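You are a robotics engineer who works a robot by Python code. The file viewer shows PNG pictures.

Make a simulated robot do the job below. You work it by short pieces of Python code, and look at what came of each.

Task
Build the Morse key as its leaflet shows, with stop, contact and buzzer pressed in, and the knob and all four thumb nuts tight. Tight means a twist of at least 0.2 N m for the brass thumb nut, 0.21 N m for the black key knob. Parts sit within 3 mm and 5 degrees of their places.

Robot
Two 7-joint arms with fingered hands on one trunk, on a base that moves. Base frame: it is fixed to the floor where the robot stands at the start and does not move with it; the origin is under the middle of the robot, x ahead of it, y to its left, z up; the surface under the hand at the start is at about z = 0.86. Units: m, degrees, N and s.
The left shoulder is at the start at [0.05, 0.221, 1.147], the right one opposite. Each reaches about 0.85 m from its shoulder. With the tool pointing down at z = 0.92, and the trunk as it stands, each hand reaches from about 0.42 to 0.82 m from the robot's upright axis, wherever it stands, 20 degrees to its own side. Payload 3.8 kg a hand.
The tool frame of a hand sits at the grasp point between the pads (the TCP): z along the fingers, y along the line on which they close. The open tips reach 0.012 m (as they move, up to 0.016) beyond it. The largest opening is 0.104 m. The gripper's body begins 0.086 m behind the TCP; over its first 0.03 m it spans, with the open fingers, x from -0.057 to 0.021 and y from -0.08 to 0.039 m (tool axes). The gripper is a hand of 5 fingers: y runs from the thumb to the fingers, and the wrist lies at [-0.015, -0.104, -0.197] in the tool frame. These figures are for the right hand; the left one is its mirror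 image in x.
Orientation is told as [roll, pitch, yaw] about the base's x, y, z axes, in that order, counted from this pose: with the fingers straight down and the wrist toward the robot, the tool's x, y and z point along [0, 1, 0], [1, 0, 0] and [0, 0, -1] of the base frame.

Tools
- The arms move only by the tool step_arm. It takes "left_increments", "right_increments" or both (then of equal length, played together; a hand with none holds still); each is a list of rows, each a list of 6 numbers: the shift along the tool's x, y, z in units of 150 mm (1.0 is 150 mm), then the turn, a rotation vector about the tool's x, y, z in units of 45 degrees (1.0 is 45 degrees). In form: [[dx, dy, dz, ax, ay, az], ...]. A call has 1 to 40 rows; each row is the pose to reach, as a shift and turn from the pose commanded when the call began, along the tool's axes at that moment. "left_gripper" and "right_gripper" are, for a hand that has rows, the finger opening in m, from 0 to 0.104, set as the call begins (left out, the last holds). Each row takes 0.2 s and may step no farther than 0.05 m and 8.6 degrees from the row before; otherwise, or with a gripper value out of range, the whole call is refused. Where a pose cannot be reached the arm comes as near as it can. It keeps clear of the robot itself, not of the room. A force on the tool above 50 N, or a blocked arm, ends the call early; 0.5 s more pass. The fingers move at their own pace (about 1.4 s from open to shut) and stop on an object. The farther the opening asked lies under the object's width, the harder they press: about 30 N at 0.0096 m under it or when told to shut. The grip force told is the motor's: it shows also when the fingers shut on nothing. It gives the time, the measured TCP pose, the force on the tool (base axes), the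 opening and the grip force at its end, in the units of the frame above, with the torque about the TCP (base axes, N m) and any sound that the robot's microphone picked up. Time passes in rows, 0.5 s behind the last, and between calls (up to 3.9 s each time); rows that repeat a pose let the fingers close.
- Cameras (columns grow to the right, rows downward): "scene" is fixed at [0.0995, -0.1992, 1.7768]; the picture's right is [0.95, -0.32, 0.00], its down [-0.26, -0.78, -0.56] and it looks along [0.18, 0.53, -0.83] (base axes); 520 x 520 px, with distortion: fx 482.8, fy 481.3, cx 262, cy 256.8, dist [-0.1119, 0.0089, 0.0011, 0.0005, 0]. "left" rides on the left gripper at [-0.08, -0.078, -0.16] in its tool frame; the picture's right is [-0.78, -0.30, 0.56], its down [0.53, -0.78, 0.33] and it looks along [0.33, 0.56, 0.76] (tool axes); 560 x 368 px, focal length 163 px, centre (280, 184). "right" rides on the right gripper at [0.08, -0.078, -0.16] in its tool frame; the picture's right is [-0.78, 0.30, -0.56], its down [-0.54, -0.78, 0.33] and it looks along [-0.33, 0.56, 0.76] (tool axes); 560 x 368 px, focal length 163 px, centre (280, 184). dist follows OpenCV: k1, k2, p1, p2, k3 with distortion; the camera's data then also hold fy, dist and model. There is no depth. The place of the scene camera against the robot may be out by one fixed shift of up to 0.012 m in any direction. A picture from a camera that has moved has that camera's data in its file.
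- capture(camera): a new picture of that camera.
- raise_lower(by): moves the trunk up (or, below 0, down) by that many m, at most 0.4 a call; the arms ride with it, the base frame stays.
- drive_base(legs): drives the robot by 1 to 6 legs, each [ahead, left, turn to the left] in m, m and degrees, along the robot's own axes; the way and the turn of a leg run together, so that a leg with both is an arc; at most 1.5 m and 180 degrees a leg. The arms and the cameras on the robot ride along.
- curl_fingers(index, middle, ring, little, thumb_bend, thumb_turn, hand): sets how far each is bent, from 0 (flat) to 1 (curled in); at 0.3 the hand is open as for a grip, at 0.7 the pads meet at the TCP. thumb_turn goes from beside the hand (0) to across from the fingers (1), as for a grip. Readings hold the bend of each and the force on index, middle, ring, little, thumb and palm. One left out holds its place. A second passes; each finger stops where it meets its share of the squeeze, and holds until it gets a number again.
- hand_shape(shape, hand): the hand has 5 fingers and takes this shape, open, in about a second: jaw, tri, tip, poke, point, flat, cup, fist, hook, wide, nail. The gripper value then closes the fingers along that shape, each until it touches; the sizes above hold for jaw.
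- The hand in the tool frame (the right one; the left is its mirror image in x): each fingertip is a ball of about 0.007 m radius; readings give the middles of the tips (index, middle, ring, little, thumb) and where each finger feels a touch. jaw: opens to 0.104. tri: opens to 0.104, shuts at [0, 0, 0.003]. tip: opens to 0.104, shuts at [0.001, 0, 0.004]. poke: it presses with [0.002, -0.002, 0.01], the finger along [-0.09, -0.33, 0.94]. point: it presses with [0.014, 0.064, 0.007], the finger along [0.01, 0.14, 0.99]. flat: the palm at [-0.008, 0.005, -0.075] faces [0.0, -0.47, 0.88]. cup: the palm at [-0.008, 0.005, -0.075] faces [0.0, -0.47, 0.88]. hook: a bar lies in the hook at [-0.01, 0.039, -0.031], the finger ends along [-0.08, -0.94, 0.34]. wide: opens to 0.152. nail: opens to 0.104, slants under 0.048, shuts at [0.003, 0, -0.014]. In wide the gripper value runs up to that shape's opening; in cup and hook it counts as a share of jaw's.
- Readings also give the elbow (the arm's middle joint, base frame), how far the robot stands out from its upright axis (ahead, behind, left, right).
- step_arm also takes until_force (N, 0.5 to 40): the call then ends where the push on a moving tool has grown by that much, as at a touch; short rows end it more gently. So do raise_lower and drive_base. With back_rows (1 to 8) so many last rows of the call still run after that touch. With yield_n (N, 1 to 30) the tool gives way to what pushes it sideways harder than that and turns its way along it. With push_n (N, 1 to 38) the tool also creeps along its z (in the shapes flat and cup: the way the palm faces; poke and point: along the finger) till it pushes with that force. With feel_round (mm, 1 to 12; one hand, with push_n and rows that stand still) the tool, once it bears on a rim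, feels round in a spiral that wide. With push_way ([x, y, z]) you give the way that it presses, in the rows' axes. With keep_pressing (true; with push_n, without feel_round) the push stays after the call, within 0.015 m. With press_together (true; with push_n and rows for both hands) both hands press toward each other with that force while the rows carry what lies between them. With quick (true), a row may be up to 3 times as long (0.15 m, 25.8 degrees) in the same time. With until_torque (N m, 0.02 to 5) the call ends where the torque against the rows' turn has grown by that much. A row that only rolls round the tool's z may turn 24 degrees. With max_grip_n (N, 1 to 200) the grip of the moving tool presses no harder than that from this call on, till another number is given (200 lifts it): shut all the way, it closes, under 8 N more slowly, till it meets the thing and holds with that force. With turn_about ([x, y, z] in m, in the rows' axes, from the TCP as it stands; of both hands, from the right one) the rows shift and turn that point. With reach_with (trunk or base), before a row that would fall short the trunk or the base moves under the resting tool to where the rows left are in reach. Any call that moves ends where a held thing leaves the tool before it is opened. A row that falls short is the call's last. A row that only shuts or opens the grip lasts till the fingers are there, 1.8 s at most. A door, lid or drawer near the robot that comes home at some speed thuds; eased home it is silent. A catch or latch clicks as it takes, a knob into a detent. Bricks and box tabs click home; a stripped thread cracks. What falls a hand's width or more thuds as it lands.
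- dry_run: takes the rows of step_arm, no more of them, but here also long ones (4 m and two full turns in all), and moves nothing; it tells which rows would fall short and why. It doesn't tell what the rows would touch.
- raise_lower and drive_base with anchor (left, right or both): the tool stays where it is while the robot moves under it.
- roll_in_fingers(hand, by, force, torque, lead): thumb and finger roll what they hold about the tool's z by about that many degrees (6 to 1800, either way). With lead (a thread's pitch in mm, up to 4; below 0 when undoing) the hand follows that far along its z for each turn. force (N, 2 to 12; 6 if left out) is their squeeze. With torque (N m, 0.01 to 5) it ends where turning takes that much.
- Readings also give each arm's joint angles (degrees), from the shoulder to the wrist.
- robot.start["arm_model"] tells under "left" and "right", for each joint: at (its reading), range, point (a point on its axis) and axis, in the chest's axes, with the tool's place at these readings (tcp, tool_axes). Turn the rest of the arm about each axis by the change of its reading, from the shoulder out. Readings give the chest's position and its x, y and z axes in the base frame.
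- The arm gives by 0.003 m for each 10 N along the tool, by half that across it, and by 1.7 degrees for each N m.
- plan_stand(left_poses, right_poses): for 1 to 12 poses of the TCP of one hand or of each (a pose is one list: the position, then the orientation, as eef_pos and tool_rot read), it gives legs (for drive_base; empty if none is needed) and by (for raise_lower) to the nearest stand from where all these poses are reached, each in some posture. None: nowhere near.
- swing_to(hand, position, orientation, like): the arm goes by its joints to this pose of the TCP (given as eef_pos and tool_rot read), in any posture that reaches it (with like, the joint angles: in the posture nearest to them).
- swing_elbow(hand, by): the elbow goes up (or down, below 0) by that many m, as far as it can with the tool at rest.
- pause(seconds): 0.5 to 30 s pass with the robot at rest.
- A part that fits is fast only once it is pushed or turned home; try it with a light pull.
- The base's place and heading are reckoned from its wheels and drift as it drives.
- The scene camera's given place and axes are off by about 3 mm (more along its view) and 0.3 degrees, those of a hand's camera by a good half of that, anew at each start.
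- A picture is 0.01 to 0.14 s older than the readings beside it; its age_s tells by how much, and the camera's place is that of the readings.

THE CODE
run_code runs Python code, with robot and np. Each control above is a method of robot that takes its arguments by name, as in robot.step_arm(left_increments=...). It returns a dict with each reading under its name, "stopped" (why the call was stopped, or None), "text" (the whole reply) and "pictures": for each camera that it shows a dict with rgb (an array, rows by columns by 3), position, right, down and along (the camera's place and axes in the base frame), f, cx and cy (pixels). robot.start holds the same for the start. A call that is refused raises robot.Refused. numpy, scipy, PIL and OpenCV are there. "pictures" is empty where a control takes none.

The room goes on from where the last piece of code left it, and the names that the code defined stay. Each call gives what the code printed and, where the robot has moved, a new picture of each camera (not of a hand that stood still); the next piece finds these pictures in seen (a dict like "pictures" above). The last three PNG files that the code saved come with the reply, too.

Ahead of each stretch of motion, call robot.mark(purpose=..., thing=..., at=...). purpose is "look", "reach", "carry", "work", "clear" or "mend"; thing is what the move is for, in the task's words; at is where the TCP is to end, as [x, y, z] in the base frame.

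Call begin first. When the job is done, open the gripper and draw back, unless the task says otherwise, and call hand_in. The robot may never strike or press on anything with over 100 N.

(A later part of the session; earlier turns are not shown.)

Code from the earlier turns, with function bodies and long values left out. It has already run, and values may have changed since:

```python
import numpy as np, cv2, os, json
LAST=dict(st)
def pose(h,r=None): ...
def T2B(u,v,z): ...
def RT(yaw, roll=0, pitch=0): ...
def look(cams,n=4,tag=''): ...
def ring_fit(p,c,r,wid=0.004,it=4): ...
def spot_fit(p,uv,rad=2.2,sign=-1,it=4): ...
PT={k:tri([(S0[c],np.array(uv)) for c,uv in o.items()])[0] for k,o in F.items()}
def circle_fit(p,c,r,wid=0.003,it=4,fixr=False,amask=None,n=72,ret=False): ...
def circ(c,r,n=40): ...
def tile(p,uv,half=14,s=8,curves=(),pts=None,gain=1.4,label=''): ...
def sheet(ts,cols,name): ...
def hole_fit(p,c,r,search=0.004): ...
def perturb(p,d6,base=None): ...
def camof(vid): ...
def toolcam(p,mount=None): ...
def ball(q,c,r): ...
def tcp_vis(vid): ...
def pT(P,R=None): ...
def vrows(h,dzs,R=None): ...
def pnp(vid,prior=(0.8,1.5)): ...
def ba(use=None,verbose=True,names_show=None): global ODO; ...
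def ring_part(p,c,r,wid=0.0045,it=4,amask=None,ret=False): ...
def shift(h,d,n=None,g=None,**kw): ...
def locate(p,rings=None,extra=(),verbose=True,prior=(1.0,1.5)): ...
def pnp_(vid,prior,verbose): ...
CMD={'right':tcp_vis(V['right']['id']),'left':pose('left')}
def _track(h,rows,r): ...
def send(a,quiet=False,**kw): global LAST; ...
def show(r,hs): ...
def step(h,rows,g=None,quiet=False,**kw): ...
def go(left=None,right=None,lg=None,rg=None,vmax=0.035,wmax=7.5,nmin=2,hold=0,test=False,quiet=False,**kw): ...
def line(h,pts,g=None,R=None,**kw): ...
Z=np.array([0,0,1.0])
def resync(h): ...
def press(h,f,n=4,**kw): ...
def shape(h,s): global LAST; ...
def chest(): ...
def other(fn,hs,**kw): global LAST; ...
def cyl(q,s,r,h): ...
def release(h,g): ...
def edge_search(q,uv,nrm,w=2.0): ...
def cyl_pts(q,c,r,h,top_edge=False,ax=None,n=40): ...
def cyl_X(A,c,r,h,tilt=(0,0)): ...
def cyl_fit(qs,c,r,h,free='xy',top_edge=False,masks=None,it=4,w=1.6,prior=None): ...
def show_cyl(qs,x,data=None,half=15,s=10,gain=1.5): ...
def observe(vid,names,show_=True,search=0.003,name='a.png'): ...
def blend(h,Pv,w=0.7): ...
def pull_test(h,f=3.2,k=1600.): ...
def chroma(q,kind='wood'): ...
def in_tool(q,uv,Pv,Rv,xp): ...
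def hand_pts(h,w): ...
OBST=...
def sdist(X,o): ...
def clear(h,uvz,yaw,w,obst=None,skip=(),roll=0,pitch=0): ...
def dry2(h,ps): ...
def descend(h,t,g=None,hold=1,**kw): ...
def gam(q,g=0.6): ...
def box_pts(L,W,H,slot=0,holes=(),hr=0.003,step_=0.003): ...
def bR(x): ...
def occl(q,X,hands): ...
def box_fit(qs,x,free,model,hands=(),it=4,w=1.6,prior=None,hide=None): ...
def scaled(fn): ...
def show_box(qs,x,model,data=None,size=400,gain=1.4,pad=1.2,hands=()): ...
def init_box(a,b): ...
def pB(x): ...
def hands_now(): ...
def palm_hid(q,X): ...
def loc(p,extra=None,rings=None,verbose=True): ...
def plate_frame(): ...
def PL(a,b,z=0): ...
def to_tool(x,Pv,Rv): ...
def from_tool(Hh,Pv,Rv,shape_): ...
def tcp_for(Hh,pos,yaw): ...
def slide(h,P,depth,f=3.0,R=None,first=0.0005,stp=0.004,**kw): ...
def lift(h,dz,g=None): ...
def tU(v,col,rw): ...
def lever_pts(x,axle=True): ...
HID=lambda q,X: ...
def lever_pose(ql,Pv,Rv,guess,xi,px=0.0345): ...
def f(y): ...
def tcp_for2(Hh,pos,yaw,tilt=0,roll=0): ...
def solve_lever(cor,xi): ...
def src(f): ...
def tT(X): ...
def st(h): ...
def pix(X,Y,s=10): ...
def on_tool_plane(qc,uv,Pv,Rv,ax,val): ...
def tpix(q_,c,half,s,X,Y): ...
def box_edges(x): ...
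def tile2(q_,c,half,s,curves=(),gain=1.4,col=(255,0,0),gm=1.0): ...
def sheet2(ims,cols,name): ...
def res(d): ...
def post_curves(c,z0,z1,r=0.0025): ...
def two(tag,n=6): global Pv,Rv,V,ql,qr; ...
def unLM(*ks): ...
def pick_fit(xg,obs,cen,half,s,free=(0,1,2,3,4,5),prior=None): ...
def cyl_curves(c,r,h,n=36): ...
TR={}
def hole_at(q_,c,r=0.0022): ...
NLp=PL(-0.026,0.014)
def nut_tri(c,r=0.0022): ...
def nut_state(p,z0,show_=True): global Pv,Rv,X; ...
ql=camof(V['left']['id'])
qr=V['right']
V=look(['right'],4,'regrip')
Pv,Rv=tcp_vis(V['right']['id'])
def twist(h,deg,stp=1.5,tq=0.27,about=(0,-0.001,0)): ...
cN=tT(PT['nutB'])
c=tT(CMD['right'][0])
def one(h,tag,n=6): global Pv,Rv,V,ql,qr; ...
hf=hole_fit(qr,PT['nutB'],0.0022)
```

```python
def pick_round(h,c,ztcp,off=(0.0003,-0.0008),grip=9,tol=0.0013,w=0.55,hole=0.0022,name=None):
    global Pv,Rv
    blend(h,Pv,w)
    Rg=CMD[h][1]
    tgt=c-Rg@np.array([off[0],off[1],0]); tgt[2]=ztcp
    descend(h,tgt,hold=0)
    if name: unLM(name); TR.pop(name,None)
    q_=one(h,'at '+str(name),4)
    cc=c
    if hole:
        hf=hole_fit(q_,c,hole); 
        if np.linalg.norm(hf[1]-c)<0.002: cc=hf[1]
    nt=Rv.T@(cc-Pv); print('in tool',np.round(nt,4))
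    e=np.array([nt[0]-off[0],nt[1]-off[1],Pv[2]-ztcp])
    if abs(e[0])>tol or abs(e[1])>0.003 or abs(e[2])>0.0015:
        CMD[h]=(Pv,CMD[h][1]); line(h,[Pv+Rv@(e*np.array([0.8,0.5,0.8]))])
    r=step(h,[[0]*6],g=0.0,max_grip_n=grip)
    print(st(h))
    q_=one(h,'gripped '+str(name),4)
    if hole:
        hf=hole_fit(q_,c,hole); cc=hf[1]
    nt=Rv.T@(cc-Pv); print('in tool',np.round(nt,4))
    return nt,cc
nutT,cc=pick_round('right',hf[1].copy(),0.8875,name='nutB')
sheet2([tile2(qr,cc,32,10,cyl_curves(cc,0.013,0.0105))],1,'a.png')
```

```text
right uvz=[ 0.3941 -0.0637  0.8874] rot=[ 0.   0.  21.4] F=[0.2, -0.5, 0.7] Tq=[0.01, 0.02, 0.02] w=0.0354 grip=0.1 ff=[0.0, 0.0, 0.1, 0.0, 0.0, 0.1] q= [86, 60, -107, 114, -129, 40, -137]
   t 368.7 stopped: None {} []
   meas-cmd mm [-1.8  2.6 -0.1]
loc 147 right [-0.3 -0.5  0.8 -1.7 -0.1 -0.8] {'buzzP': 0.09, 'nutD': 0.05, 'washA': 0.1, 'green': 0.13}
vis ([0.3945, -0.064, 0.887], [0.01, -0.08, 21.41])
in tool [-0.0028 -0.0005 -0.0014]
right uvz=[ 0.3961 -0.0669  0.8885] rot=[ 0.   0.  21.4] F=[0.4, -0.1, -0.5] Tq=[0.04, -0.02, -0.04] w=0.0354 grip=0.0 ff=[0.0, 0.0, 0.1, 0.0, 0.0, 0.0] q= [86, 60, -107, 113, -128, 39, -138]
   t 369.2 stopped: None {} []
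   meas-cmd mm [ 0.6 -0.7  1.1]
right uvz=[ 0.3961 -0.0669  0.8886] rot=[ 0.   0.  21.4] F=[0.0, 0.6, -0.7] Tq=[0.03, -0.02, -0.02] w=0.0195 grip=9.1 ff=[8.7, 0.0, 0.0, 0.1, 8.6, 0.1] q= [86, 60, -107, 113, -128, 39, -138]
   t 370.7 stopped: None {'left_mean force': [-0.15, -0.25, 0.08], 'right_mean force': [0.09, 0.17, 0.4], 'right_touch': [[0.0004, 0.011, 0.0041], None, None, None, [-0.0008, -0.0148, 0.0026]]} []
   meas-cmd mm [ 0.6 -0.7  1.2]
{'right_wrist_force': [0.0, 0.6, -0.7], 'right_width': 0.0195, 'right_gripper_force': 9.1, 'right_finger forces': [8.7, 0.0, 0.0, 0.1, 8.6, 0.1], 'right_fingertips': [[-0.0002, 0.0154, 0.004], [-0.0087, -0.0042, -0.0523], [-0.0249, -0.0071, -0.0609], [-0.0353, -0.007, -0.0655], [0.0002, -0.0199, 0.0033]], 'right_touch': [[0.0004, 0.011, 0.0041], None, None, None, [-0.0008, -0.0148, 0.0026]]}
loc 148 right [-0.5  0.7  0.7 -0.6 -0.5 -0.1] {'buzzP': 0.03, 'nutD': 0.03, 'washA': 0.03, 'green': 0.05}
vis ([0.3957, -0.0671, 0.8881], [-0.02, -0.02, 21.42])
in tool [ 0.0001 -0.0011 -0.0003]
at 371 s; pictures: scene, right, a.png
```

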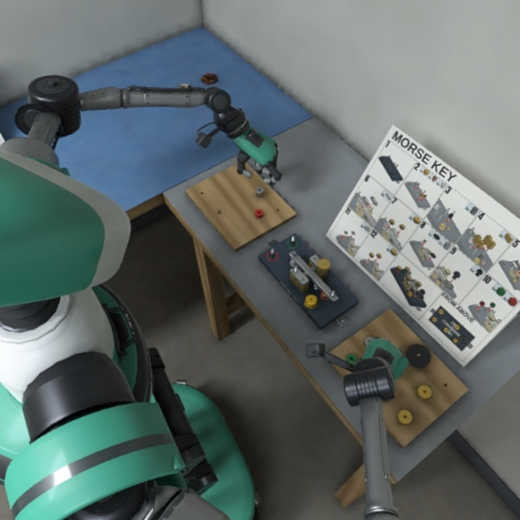

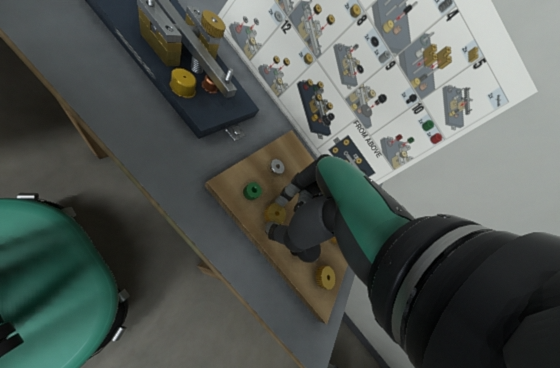

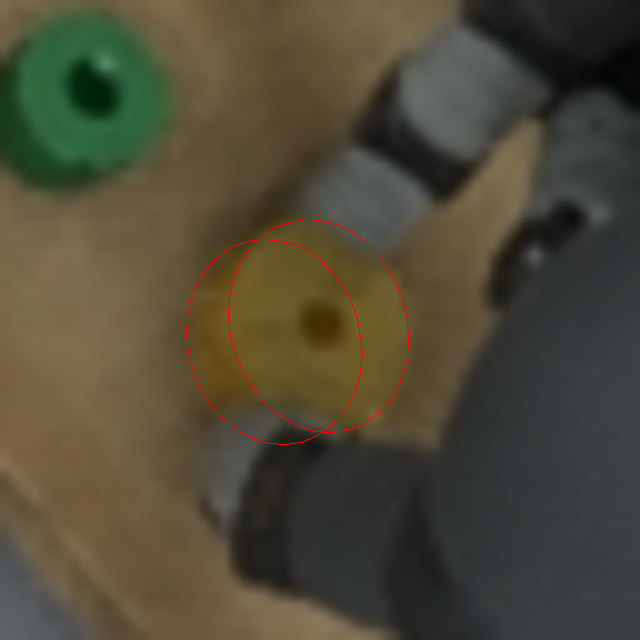

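```python
def carry(h,partT,dest,ztcp,yaw,thing,zmid=0.975,vmax=0.03,zend=None,R=None):
    Rp=RT(yaw) if R is None else R
    hov=dest.copy(); hov[2]=ztcp; hov=hov-Rp@np.r_[partT[:2],0]*np.array([1,1,0])
    robot.mark(purpose='carry',thing=thing,at=list(hov*np.array([1,1,0])+Z*(zend or ztcp)))
    CMD[h]=(Pv,CMD[h][1])
    c=tT(Pv); ch=tT(hov); d=(ch-c)[:2]; d=d/np.linalg.norm(d)
    R0=CMD[h][1]
    r=go(**{h:[(T2B(c[0],c[1],c[2]+0.042),R0),(T2B(c[0]+0.02*d[0],c[1]+0.02*d[1],zmid),R0),(T2B(ch[0]-0.02*d[0],ch[1]-0.02*d[1],zmid+0.003),Rp),(hov,Rp)]},vmax=vmax,hold=1)
    print(st(h)); return r
r=carry('right',nutT,NLp,0.947,22,'second brass thumb nut',zend=0.931)
two('nutB over NL')
Pv,Rv=tcp_vis(V['right']['id']); print('vis',pT(Pv,Rv))
X=nut_tri(Pv+Rv@nutT); print(Rv.T@(X-Pv), tT(NLp))
o=cyl_fit([qr,ql],X,0.013,0.0100,free='xyzab',top_edge=True,w=1.2); print(tT(o[0][:3]), np.degrees(o[0][5:7]))
pc=post_curves(NLp,0.9142,0.9285)
sheet2([tile2(qr,X,32,10,cyl_curves(X,0.013,0.0105)+pc),tile2(ql,X,32,10,cyl_curves(X,0.013,0.0105)+pc)],2,'a.png')
```

```text
right uvz=[0.4233 0.1857 0.9472] rot=[-0.   0.1 21.4] F=[-0.2, -0.4, -0.3] Tq=[-0.02, 0.0, 0.0] w=0.0185 grip=9.0 ff=[8.6, 0.1, 0.0, 0.0, 8.6, 0.0] q= [90, 18, -101, 100, -129, 60, -114]
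   t 373.9 stopped: None {'right_touch': [[0.0006, 0.0107, 0.0033], None, None, None, [-0.0002, -0.0142, 0.0024]]} []
   meas-cmd mm [ 4.4 -0.3  0.2]
{'right_wrist_force': [-0.2, -0.4, -0.3], 'right_width': 0.0185, 'right_gripper_force': 9.0, 'right_finger forces': [8.6, 0.1, 0.0, 0.0, 8.6, 0.0], 'right_fingertips': [[-0.0002, 0.0154, 0.004], [-0.0088, -0.0018, -0.0597], [-0.0251, -0.0054, -0.065], [-0.0364, -0.005, -0.0703], [0.0002, -0.0199, 0.0033]], 'right_touch': [[0.0006, 0.0107, 0.0033], None, None, None, [-0.0002, -0.0142, 0.0024]]}
loc 149 left [-0.4  0.4  0.8  0.4  0.6  1.6] {'ring_green': 0.09, 'ring_red': 0.01, 'red': 0.14, 'weight': 0.06, 'buzzP': 0.03}
loc 150 right [ 0.6 -0.7  0.3 -1.6 -0.1 -0.2] {'ring_green': 0.09, 'ring_red': 0.06, 'red': 0.28, 'weight': 0.36, 'buzzP': 0.18, 'washA': 0.19, 'green': 0.05}
vis ([0.4236, 0.1853, 0.9469], [-0.02, -0.0, 21.4])
tri [0.4225 0.1849 0.9468] res [-0.08  0.04] [-0.17 -0.04]
[ 0.00009306 -0.00116442  0.00010944] [0.41780159 0.1857124  0.87870703]
[0.42239577 0.18551885 0.9469762 ] [-1.22663001 -0.47650218]
at 374 s; pictures: scene, right, a.png
```

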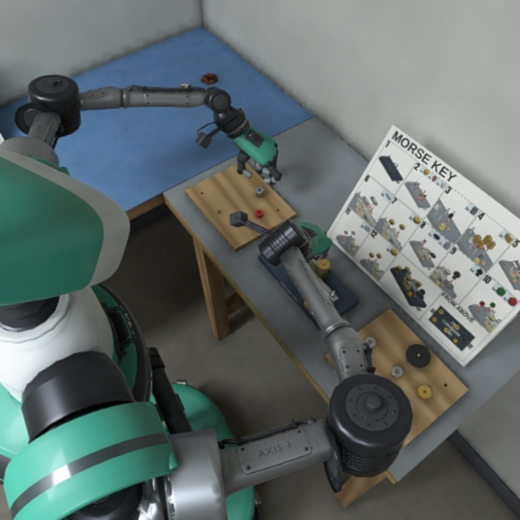

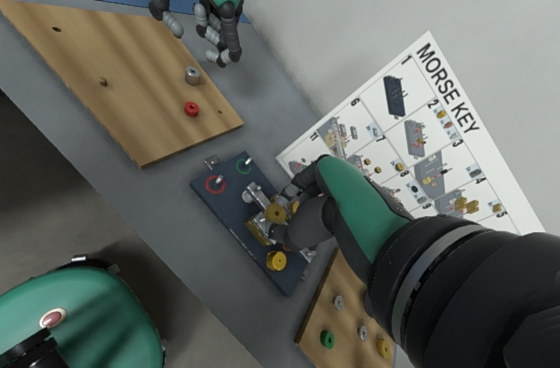

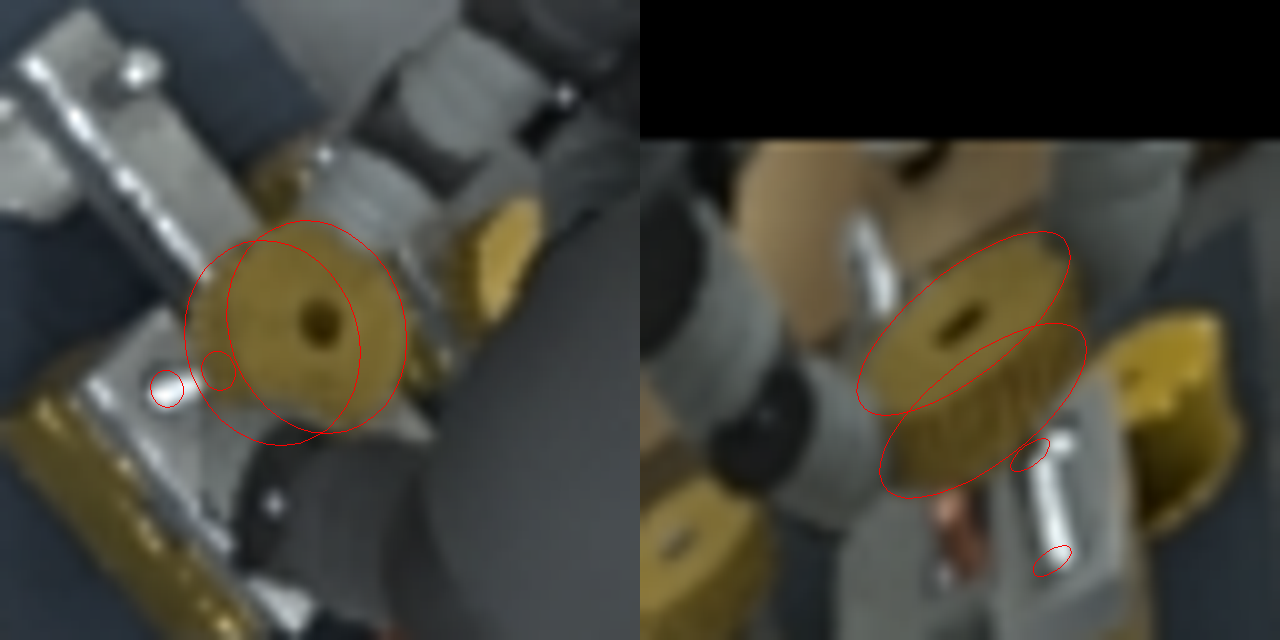

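```python
def set_on(h,X,dest,zstop,depth,f=2.5,fit=None,tol=0.0009):
    """X: seen top centre of the held part; dest: axis; zstop: top height at which to check again"""
    global Pv,Rv
    pT_=Rv.T@(X-Pv)
    d=dest-X; d[2]=zstop-X[2]
    CMD[h]=(Pv,pose(h)[1])
    if np.linalg.norm(d[:2])>0.0018:
        line(h,[Pv+d*0.6,Pv+d])
        one(h,'check',4)
        X=Pv+Rv@pT_
        d=dest-X; print('left to go',np.round(tT(dest)-tT(X),4))
        CMD[h]=(Pv,CMD[h][1])
    d[2]=0
    if np.linalg.norm(d)<0.0005: d*=0
    r=slide(h,Pv+d*0.85,depth,f=f,stp=0.003)
    print(st(h)); return r,pT_
r,nutT=set_on('right',0.5*(X+o[0][:3]),NLp,0.9445,0.016)
two('nutB on NL')
Pv,Rv=tcp_vis(V['right']['id']); print('vis',pT(Pv,Rv))
X=nut_tri(Pv+Rv@nutT); print(Rv.T@(X-Pv))
sheet2([tile2(qr,X,32,10,cyl_curves(X,0.013,0.0105)+pc),tile2(ql,X,32,10,cyl_curves(X,0.013,0.0105)+pc)],2,'a.png')
```

```text
right uvz=[0.4177 0.187  0.9433] rot=[ 0.1 -0.1 21.3] F=[0.1, 0.0, -0.6] Tq=[0.01, 0.02, 0.0] w=0.0185 grip=9.1 ff=[8.5, 0.0, 0.1, 0.0, 8.6, 0.0] q= [90, 18, -101, 101, -130, 60, -113]
   t 374.6 stopped: None {'right_touch': [[0.001, 0.0111, 0.0045], None, None, None, [-0.0003, -0.0146, 0.0029]]} []
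   meas-cmd mm [-1.2  1.3 -1.2]
loc 151 right [-0.7  0.   1.3 -1.2 -1.   0.3] {'ring_green': 0.01, 'ring_red': 0.04, 'red': 0.2, 'weight': 0.05, 'buzzP': 0.09, 'washA': 0.32, 'green': 0.04}
vis ([0.4179, 0.1864, 0.9443], [0.01, -0.13, 21.35])
left to go [ 0.001  -0.0006 -0.0656]
right uvz=[0.4178 0.1867 0.9327] rot=[ 0.1 -0.1 21.3] F=[2.8, -0.8, 0.5] Tq=[-0.01, 0.0, 0.02] w=0.0179 grip=9.1 ff=[9.6, 0.0, 0.0, 0.0, 8.4, 0.0] q= [89, 18, -102, 100, -132, 59, -112]
   t 376.6 stopped: stopped in row 7 (right hand): the force on the tool changed by as much as was asked; the commanded pose now lies on the row's line, as far along as the tool got {'right_touch': [[0.0006, 0.0106, 0.0042], None, None, None, [-0.0011, -0.0147, 0.0024]]} []
   meas-cmd mm [-1.   0.9  0. ]
{'right_wrist_force': [2.8, -0.8, 0.5], 'right_width': 0.0179, 'right_gripper_force': 9.1, 'right_finger forces': [9.6, 0.0, 0.0, 0.0, 8.4, 0.0], 'right_fingertips': [[0.0002, 0.0159, 0.004], [-0.0088, -0.0018, -0.0597], [-0.0251, -0.0054, -0.065], [-0.0364, -0.005, -0.0703], [-0.0002, -0.0191, 0.0028]], 'right_touch': [[0.0006, 0.0106, 0.0042], None, None, None, [-0.0011, -0.0147, 0.0024]]}
loc 152 left [-0.3  0.6  0.4  0.2  0.3  1. ] {'ring_green': 0.05, 'ring_red': 0.02, 'red': 0.11, 'weight': 0.11}
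loc 153 right [ 1.  -0.   1.1 -1.3 -0.1  2.3] {'ring_green': 0.04, 'ring_red': 0.05, 'red': 0.12, 'weight': 0.52, 'washA': 0.42, 'green': 0.02}
vis ([0.4184, 0.186, 0.932], [-0.01, -0.14, 21.35])
tri [0.4181 0.1853 0.932 ] res [-0.06  0.03] [-0.12 -0.03]
[-0.00056327 -0.00055252  0.00005892]
at 377 s; pictures: scene, right, a.png
```

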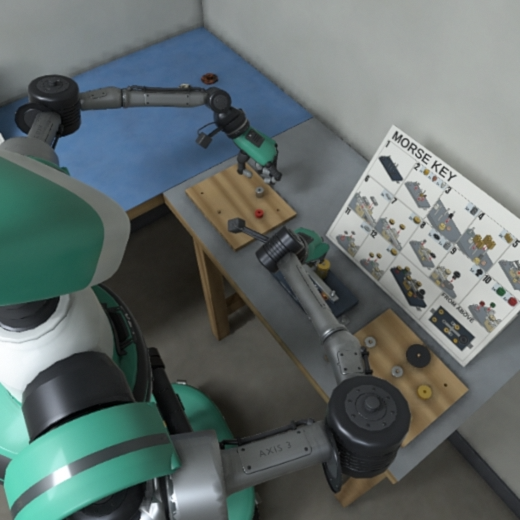

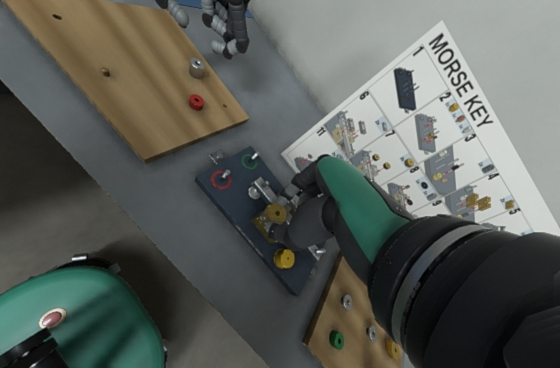

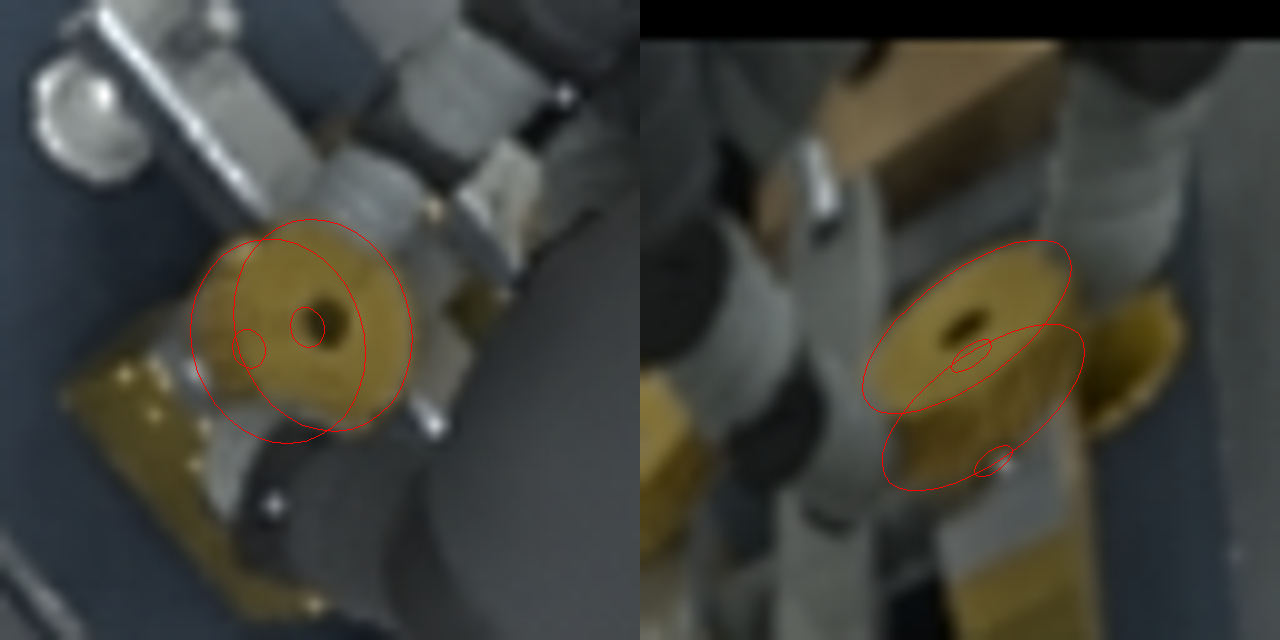

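```python
robot.mark(purpose='work',thing='second brass thumb nut',at=list(Pv-Z*0.005))
r=press('right',2.0,n=2)
def roll(h,by,force=8,torque=0.08,lead=0.9):
    r=other(robot.roll_in_fingers,[h],hand=h,by=by,force=force,torque=torque,lead=lead)
    print({k:r[k] for k in r if k not in ('text','pictures') and not k.startswith(('left','right','chest','trunk','robot','stands'))})
    L=r['text'].split('\n'); i=[j for j,l in enumerate(L) if l.startswith('chest axes')][0]; print(L[i+1:])
    CMD[h]=pose(h)
    return r
r=roll('right',1071)
nut_state(NLp,0.929)
```

```text
right uvz=[0.4178 0.1868 0.9322] rot=[ 0.1 -0.2 21.3] F=[2.7, -2.3, 3.0] Tq=[0.04, 0.05, 0.02] w=0.0181 grip=8.9 ff=[9.9, 0.0, 0.1, 0.1, 8.6, 0.1] q= [89, 18, -102, 100, -132, 59, -112]
   t 377.3 stopped: None {'left_mean force': [0.02, 0.12, 0.28], 'right_mean force': [1.87, -1.31, 0.86], 'right_touch': [[0.0009, 0.0113, 0.0037], None, None, None, [-0.0012, -0.0137, 0.0033]]} []
   meas-cmd mm [-1.   1.  -0.5]
right uvz=[0.4185 0.1867 0.9293] rot=[ 0.1 -0.2 21.4] F=[-0.1, -0.1, 0.0] Tq=[-0.02, 0.0, -0.04] w=0.0219 grip=0.0 ff=[0.1, 0.0, 0.1, 0.1, 0.0, 0.0] q= [89, 17, -102, 100, -132, 59, -112]
   t 428.8 stopped: None {'fingers rolled': 1071.0, 'strokes': 26} []
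   elbow right [0.2178, -0.1686, 1.2016] meas-cmd [-0.3  0.9 -1.5]
{'stopped': None, 't': 428.8, 'fingers rolled': 1071.0, 'strokes': 26}
['fingers rolled: 1071.0', 'strokes: 26']
loc 154 left [-0.4  0.4  0.6  0.1  0.4  1.3] {'ring_green': 0.04, 'ring_red': 0.01, 'red': 0.12, 'weight': 0.1}
loc 155 right [-0.5  1.1  0.6  0.8 -1.1  0.5] {'ring_green': 0.05, 'ring_red': 0.12, 'red': 0.28, 'weight': 0.04, 'washA': 0.15, 'green': 0.17}
vis ([0.4178, 0.187, 0.9282], [0.04, -0.15, 21.47])
nut top [0.4181 0.1854 0.928 ] [-0.54918301  0.04854997] in tool [-0.0015 -0.0003  0.0002]
at 429 s; pictures: scene, right, a.png
```

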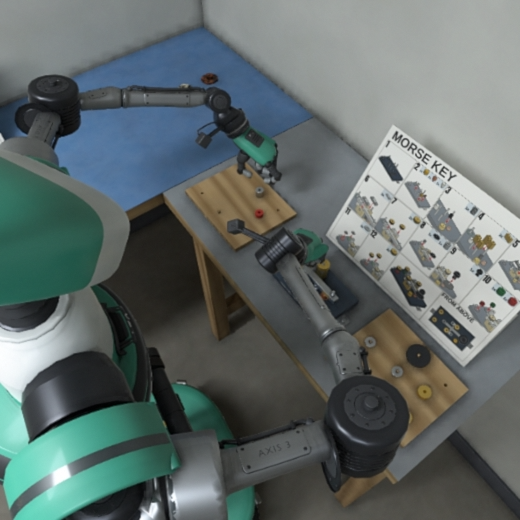

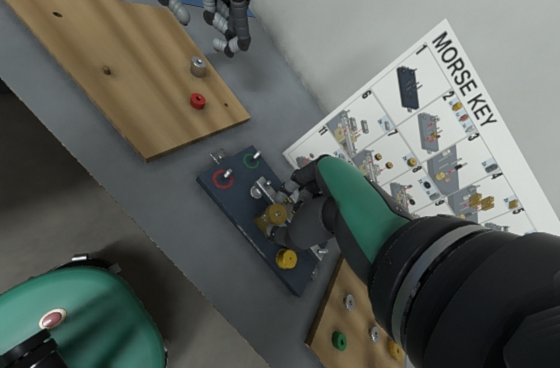

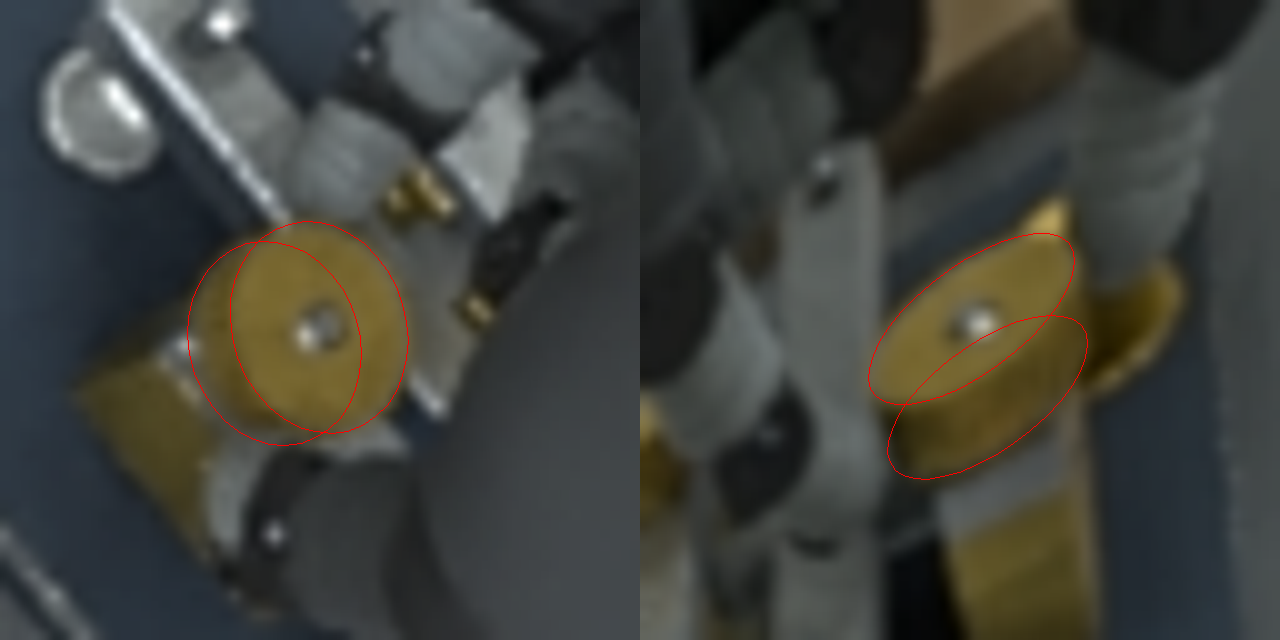

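```python
def firm_twist(h,nt,zt=-0.002,deg=36,tq=0.24,grip=28,stp=1.5):
    e=np.array([nt[0]-0.0002,nt[1]+0.001,nt[2]-zt])
    CMD[h]=(Pv,pose(h)[1])
    if np.abs(e).max()>0.0009: line(h,[Pv+Rv@(e*np.array([0.8,0.6,0.9]))])
    r=step(h,[[0]*6],g=0.0,max_grip_n=grip); print(st(h))
    t0_=LAST[h+'_torque'][2]
    return twist(h,deg,stp=stp,tq=float(np.clip(tq-t0_,0.12,0.32)))
r=firm_twist('right',Rv.T@(X-Pv))
```

```text
right uvz=[0.4184 0.1857 0.9277] rot=[ 0.  -0.2 21.4] F=[0.5, -0.8, 0.1] Tq=[0.04, 0.01, -0.02] w=0.0296 grip=0.1 ff=[0.1, 0.1, 0.0, 0.0, 0.1, 0.1] q= [89, 18, -102, 100, -132, 58, -112]
   t 429.7 stopped: None {} []
   meas-cmd mm [-0.4 -0.1  1.4]
right uvz=[0.4181 0.1853 0.9273] rot=[ 0.  -0.1 21.4] F=[-2.1, -0.4, 0.2] Tq=[-0.01, 0.02, 0.07] w=0.0181 grip=28.4 ff=[25.1, 0.1, 0.0, 0.0, 27.3, 0.1] q= [89, 18, -103, 100, -132, 58, -112]
   t 431.8 stopped: None {'left_mean force': [0.16, -0.03, -0.09], 'right_mean force': [-0.92, -0.49, 0.21], 'right_touch': [[0.0005, 0.0116, 0.0036], None, None, None, [-0.0003, -0.0126, 0.0032]]} []
   meas-cmd mm [-0.6 -0.5  1. ]
{'right_wrist_force': [-2.1, -0.4, 0.2], 'right_width': 0.0181, 'right_gripper_force': 28.4, 'right_finger forces': [25.1, 0.1, 0.0, 0.0, 27.3, 0.1], 'right_fingertips': [[0.0011, 0.016, 0.0038], [-0.0087, -0.0036, -0.0586], [-0.0252, -0.0061, -0.0646], [-0.0364, -0.0069, -0.0693], [-0.0012, -0.0185, 0.0034]], 'right_touch': [[0.0005, 0.0116, 0.0036], None, None, None, [-0.0003, -0.0126, 0.0032]]}
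right uvz=[0.4168 0.1817 0.9267] rot=[ -0.2   0.2 -14.2] F=[-3.2, -5.0, 1.6] Tq=[0.0, 0.04, 0.16] w=0.0182 grip=28.0 ff=[23.9, 0.0, 0.0, 0.0, 29.5, 0.0] q= [86, 7, -100, 94, -135, 84, -80]
   t 437.9 stopped: None {'right_touch': [[0.0015, 0.0129, 0.0029], None, None, None, [0.0025, -0.0139, 0.0029]]} []
   elbow right [0.231, -0.1197, 1.1895] meas-cmd [-2.  -4.2  0.4]
turned 35.6 torque [0.0, 0.04, 0.16] {'right_wrist_force': [-3.2, -5.0, 1.6], 'right_width': 0.0182, 'right_gripper_force': 28.0, 'right_finger forces': [23.9, 0.0, 0.0, 0.0, 29.5, 0.0], 'right_fingertips': [[0.0014, 0.0155, 0.003], [-0.0079, -0.0024, -0.0578], [-0.0259, -0.0056, -0.0663], [-0.037, -0.0062, -0.0703], [0.0008, -0.0178, 0.0038]], 'right_touch': [[0.0015, 0.0129, 0.0029], None, None, None, [0.0025, -0.0139, 0.0029]]}
at 438 s; pictures: scene, right
```

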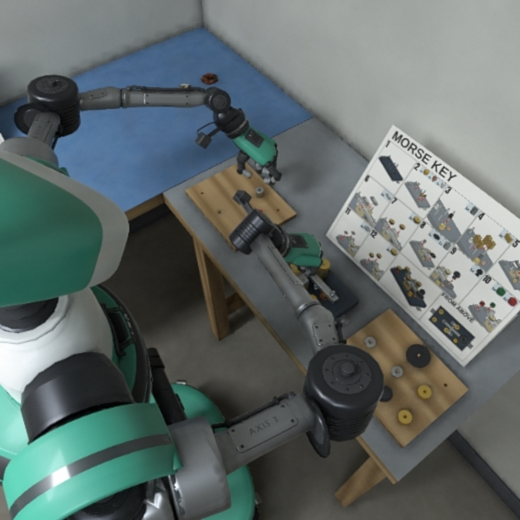

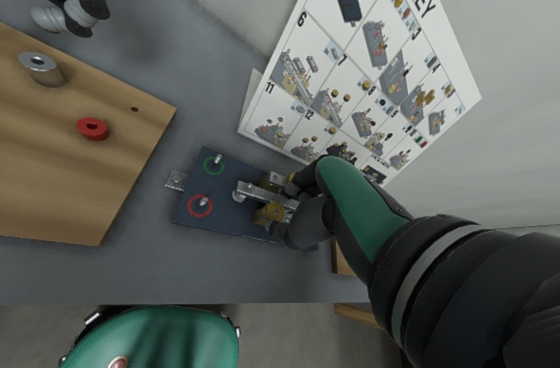

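```python
def twist(h,deg,stp=1.5,tq=0.27,about=(0,-0.001,0),sh=(0,0,0)):
    n=int(round(abs(deg)/stp)); R_=pose(h)[1]; s_=R_.T@np.array(sh,float)/0.15
    rows=[list(s_*min(1,(i+1)/2))+[0,0,np.sign(deg)*stp*(i+1)/45] for i in range(n)]
    y0=pT(*pose(h))[1][2]
    r=other(robot.step_arm,[h],**{h+'_increments':rows},until_torque=tq,turn_about=list(about))
    y1=pT(*pose(h))[1][2]
    CMD[h]=pose(h)
    print('turned',round(y0-y1,1),'torque',LAST[h+'_torque'],st(h))
    return r
F=np.array(LAST['right_wrist_force']); 
r=twist('right',12,tq=0.12,sh=(F[0]/3500,F[1]/3500,0))
```

```text
right uvz=[0.4159 0.1814 0.9265] rot=[  0.    0.2 -26.2] F=[-4.0, -3.3, 0.2] Tq=[-0.04, 0.01, 0.2] w=0.0178 grip=27.9 ff=[23.4, 0.0, 0.0, 0.0, 28.7, 0.0] q= [85, 4, -99, 90, -134, 92, -71]
   t 439.9 stopped: None {'right_touch': [[0.0003, 0.0117, 0.0029], None, None, None, [0.0026, -0.0134, 0.0027]]} []
   elbow right [0.2315, -0.0977, 1.182] meas-cmd [-2.8 -4.4  0.2]
turned 12.0 torque [-0.04, 0.01, 0.2] {'right_wrist_force': [-4.0, -3.3, 0.2], 'right_width': 0.0178, 'right_gripper_force': 27.9, 'right_finger forces': [23.4, 0.0, 0.0, 0.0, 28.7, 0.0], 'right_fingertips': [[0.0003, 0.0149, 0.0028], [-0.0078, -0.0015, -0.0591], [-0.0259, -0.0056, -0.0663], [-0.037, -0.0062, -0.0703], [0.001, -0.0168, 0.0029]], 'right_touch': [[0.0003, 0.0117, 0.0029], None, None, None, [0.0026, -0.0134, 0.0027]]}
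at 440 s; pictures: scene, right
```

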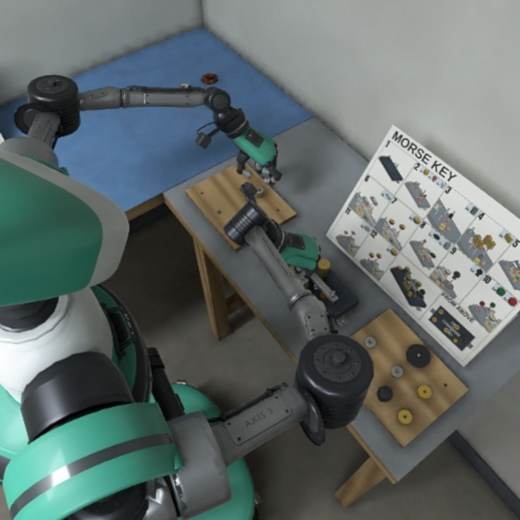

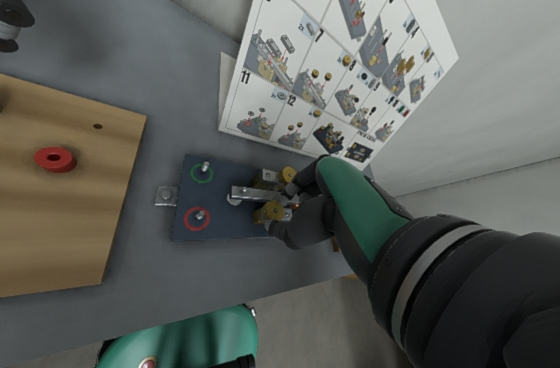

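```python
r=step('right',[[0]*6],g=0.034)
CMD['right']=pose('right')
Rp=RT(24); tgt=NLp-Rp@np.array([0.0,-0.001,0]); tgt[2]=0.9262
r=go(right=[(tgt,Rp)],hold=1)
nut_state(NLp,0.928)
```

```text
right uvz=[0.4159 0.1814 0.926 ] rot=[ -0.2   0.3 -25.8] F=[0.1, 0.5, -1.0] Tq=[-0.03, -0.01, -0.02] w=0.0354 grip=0.0 ff=[0.0, 0.0, 0.0, 0.0, 0.0, 0.1] q= [85, 4, -99, 90, -134, 92, -72]
   t 442.2 stopped: None {'left_mean force': [-0.09, 0.1, -0.01], 'right_mean force': [-0.35, -0.4, 0.36]} []
   meas-cmd mm [ 0.   0.  -0.5]
right uvz=[0.4195 0.186  0.9259] rot=[-0.3 -0.1 23.2] F=[-0.3, 0.5, 0.6] Tq=[-0.03, -0.01, -0.02] w=0.0352 grip=0.0 ff=[0.1, 0.0, 0.1, 0.1, 0.0, 0.0] q= [90, 17, -104, 99, -131, 56, -114]
   t 444.6 stopped: None {} []
   meas-cmd mm [ 0.8 -0.2 -0.3]
loc 156 left [ 1.3 -0.2 -0.2 -0.6  0.7  0.4] {'ring_green': 0.06, 'ring_red': 0.0, 'red': 0.12, 'weight': 0.14}
loc 157 right [-0.1  0.2 -0.7 -0.6 -1.1  1.1] {'ring_green': 0.17, 'ring_red': 0.11, 'red': 0.18, 'weight': 0.01, 'buzzP': 0.19, 'washA': 0.15, 'washB': 0.62, 'green': 0.05}
vis ([0.4206, 0.1874, 0.9256], [-0.29, -0.2, 23.35])
nut top [0.4179 0.1859 0.9283] [-0.7957018   0.20832175] in tool [-0.0004 -0.003  -0.0028]
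at 445 s; pictures: scene, right, a.png
```

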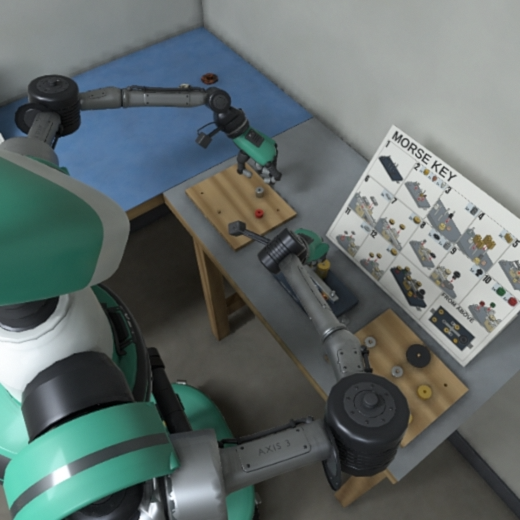

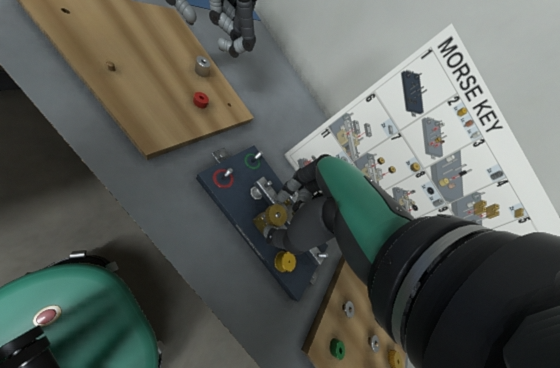

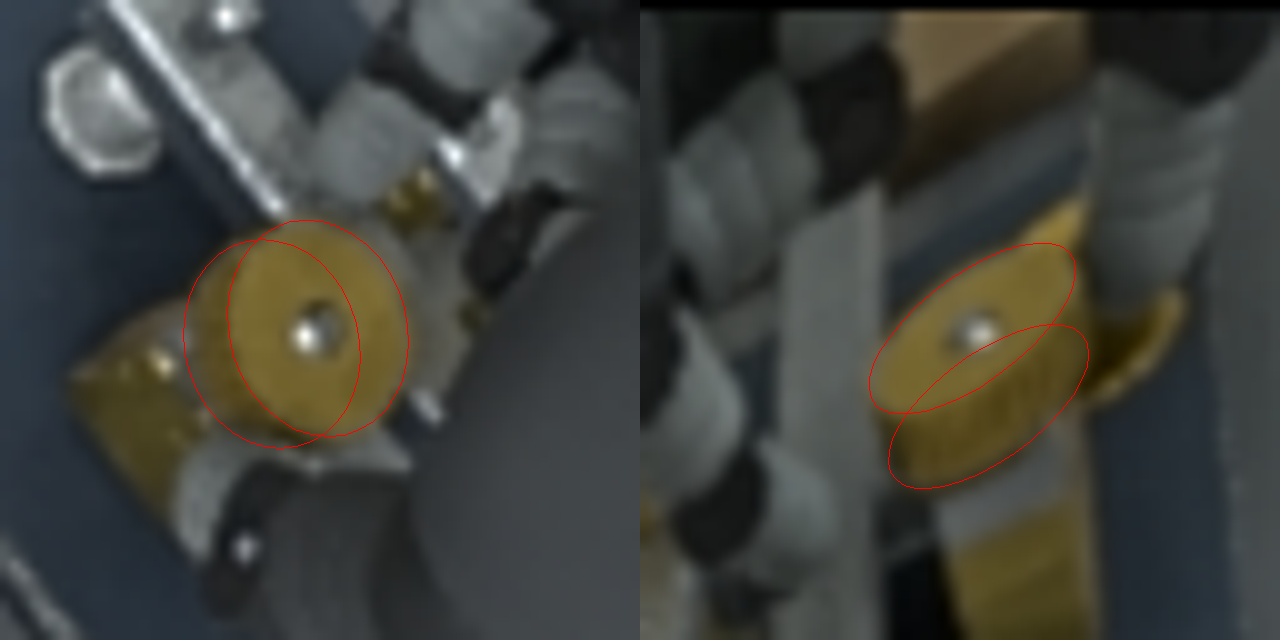

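```python
def tighten(h,axis,nt,goal=0.26,maxdeg=48,grip=25,piece=12):
    r=step(h,[[0]*6],g=0.0,max_grip_n=grip); print(st(h))
    Pm0,Rm0=pose(h); tot=0; out=[]
    while tot<maxdeg:
        Pm,Rm=pose(h); F=np.array(LAST[h+'_wrist_force']); Ft=Rm.T@F
        rel=Rm.T@(axis*np.array([1,1,0])-Pm*np.array([1,1,0]))
        tq=LAST[h+'_torque'][2]-np.cross(axis-Pm,F)[2]
        if tq>=goal: break
        shx=float(np.clip(0.5*(rel[0]-0.0003),-0.0015,0.0015)) if abs(rel[0])>0.0012 else 0.0
        y0=pT(Pm,Rm)[1][2]
        r=twist(h,piece,tq=float(np.clip(goal+0.02-tq,0.07,0.3)),about=(0,nt[1],0),sh=Rm@np.array([shx,0,0]))
        tot+=y0-pT(*pose(h))[1][2]
        Pm,Rm=pose(h); F=np.array(LAST[h+'_wrist_force'])
        tq=LAST[h+'_torque'][2]-np.cross(axis-Pm,F)[2]
        ft=np.array(LAST[h+'_fingertips']); ff=LAST[h+'_finger forces']
        rel=Rm.T@(axis*np.array([1,1,0])-Pm*np.array([1,1,0]))
        out.append((round(tot,1),round(tq,3),np.round(rel[:2]*1000,1).tolist(),np.round((Rm.T@F)[:2],1).tolist()))
        if min(ff[0],ff[4])<0.5*grip or abs(ft[4][0])>0.007 or abs(ft[0][0])>0.007 or abs(rel[0])>0.004 or ft[4][2]<0.0005: print('unsafe, stop'); break
    print(out); return out
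nt=Rv.T@(X-Pv)
o=tighten('right',NLp,(0,-0.002))
```

```text
right uvz=[0.4197 0.1861 0.926 ] rot=[-0.2 -0.3 23.1] F=[-0.3, -1.1, -0.4] Tq=[0.0, 0.0, 0.01] w=0.0158 grip=25.3 ff=[23.5, 0.1, 0.0, 0.0, 23.8, 0.1] q= [90, 17, -104, 99, -131, 56, -113]
   t 446.2 stopped: None {'left_mean force': [0.22, -0.23, 0.05], 'right_mean force': [0.33, 0.11, -0.05], 'right_touch': [[0.0006, 0.0091, 0.0047], None, None, None, [0.0, -0.0161, 0.0038]]} []
   meas-cmd mm [ 0.9  0.  -0.2]
{'right_wrist_force': [-0.3, -1.1, -0.4], 'right_width': 0.0158, 'right_gripper_force': 25.3, 'right_finger forces': [23.5, 0.1, 0.0, 0.0, 23.8, 0.1], 'right_fingertips': [[0.0014, 0.0124, 0.0044], [-0.0093, -0.0023, -0.0525], [-0.0249, -0.0073, -0.0599], [-0.0366, -0.0063, -0.0661], [-0.0003, -0.021, 0.0029]], 'right_touch': [[0.0006, 0.0091, 0.0047], None, None, None, [0.0, -0.0161, 0.0038]]}
right uvz=[0.4197 0.1858 0.9262] rot=[ 0.2 -0.4 11.7] F=[-0.5, 2.3, 1.2] Tq=[0.04, -0.01, 0.11] w=0.0154 grip=25.1 ff=[25.2, 0.0, 0.1, 0.0, 24.1, 0.0] q= [89, 15, -103, 99, -135, 65, -101]
   t 448.1 stopped: None {'right_touch': [[0.0002, 0.0091, 0.0042], None, None, None, [-0.0014, -0.0161, 0.0012]]} []
   elbow right [0.2226, -0.1547, 1.2005] meas-cmd [ 0.9 -0.3  0. ]
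turned 11.4 torque [0.04, -0.01, 0.11] {'right_wrist_force': [-0.5, 2.3, 1.2], 'right_width': 0.0154, 'right_gripper_force': 25.1, 'right_finger forces': [25.2, 0.0, 0.1, 0.0, 24.1, 0.0], 'right_fingertips': [[0.0013, 0.0119, 0.004], [-0.0091, -0.0014, -0.0584], [-0.0243, -0.0039, -0.0646], [-0.0375, -0.0053, -0.0705], [-0.0031, -0.021, 0.0021]], 'right_touch': [[0.0002, 0.0091, 0.0042], None, None, None, [-0.0014, -0.0161, 0.0012]]}
right uvz=[0.4272 0.1867 0.9244] rot=[ 0.  -0.4 -0.1] F=[12.6, 6.4, -4.7] Tq=[0.01, -0.03, 0.0] w=0.0139 grip=25.0 ff=[15.9, 0.1, 0.0, 0.0, 0.0, 0.1] q= [88, 11, -102, 96, -136, 73, -91]
   t 452.0 stopped: stopped in row 8 (right hand): the torque grew by the amount asked; the commanded pose is now the measured one {'right_touch': [[0.0019, 0.0033, 0.0009], None, None, None, None]} []
   elbow right [0.2284, -0.1385, 1.1948] meas-cmd [ 7.5  0.9 -1.8]
turned 11.8 torque [0.01, -0.03, 0.0] {'right_wrist_force': [12.6, 6.4, -4.7], 'right_width': 0.0139, 'right_gripper_force': 25.0, 'right_finger forces': [15.9, 0.1, 0.0, 0.0, 0.0, 0.1], 'right_fingertips': [[0.0025, 0.0063, 0.0018], [-0.0091, -0.0014, -0.0584], [-0.0243, -0.0039, -0.0646], [-0.0375, -0.0053, -0.0705], [0.0128, 0.0092, -0.0089]], 'right_touch': [[0.0019, 0.0033, 0.0009], None, None, None, None]}
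unsafe, stop
[(11.4, np.float64(0.114), [0.3, -1.8], [2.3, 0.7]), (23.2, np.float64(0.008), [-1.0, -9.4], [2.3, 13.9])]
at 452 s; pictures: scene, right
```

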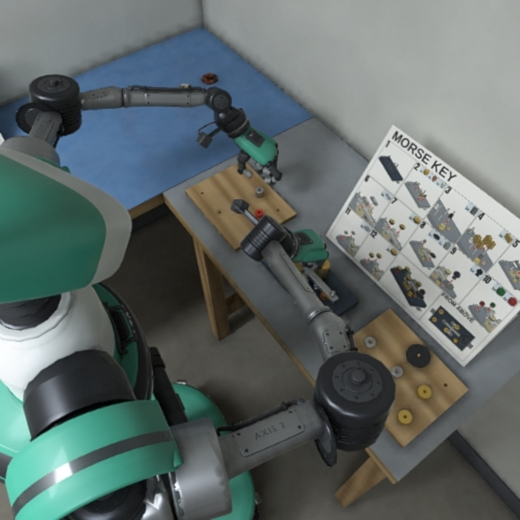

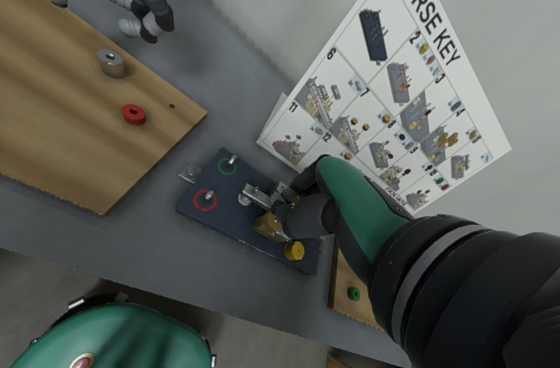

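```python
robot.mark(purpose='mend',thing='second brass thumb nut',at=list(NLp*np.array([1,1,0])+Z*0.942))
r=other(robot.step_arm,['right'],right_increments=[[0,0,-d/0.15,0,0,0] for d in (0.0,0.002,0.009,0.018)],right_gripper=0.0,max_grip_n=1.5)
print(st('right'))
CMD['right']=pose('right')
if pT(*pose('right'))[0][2]>0.9395:
    Rp=RT(24); hov=NLp-Rp@np.array([0.0,0.001,0]); hov[2]=0.9425
    r=go(right=[(hov,Rp)],rg=0.036,hold=1)
    nut_state(NLp,0.928)
```

```text
right uvz=[0.4207 0.1871 0.9436] rot=[-0.1 -0.4 -0.1] F=[-0.3, -0.2, 0.3] Tq=[0.01, -0.02, 0.03] w=0.0031 grip=0.0 ff=[0.1, 0.0, 0.1, 0.1, 0.0, 0.1] q= [90, 12, -101, 98, -134, 75, -92]
   t 454.0 stopped: None {} []
   elbow right [0.2289, -0.1431, 1.2075] meas-cmd [-6.5  0.4 19.2]
{'right_wrist_force': [-0.3, -0.2, 0.3], 'right_width': 0.0031, 'right_gripper_force': 0.0, 'right_finger forces': [0.1, 0.0, 0.1, 0.1, 0.0, 0.1], 'right_fingertips': [[0.0024, 0.0034, 0.0022], [-0.0094, -0.0038, -0.0529], [-0.0244, -0.006, -0.0608], [-0.0362, -0.008, -0.067], [0.0008, -0.0114, 0.0019]]}
right uvz=[0.4161 0.1848 0.9432] rot=[ 0.1  0.2 24.1] F=[-0.6, 0.3, -0.2] Tq=[0.02, -0.02, 0.0] w=0.0372 grip=0.2 ff=[0.0, 0.0, 0.0, 0.0, 0.0, 0.0] q= [91, 19, -102, 101, -128, 57, -116]
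   t 455.5 stopped: None {} []
   meas-cmd mm [-0.8 -0.5  0.7]
loc 158 left [-0.1  0.1  0.8  0.6  0.3  0.4] {'ring_green': 0.06, 'ring_red': 0.04, 'red': 0.12, 'weight': 0.13, 'buzzP': 0.34}
loc 159 right [-0.6  0.5  0.7 -0.7  0.9  2.2] {'ring_green': 0.07, 'ring_red': 0.04, 'red': 0.13, 'weight': 0.07, 'buzzP': 0.12, 'washA': 0.43, 'washB': 0.33, 'green': 0.12}
vis ([0.4166, 0.1844, 0.9423], [0.11, 0.23, 24.24])
nut top [0.4178 0.1856 0.9282] [-0.82712082 -0.6591244 ] in tool [0.0006 0.0017 0.014 ]
at 456 s; pictures: scene, right, a.png
```

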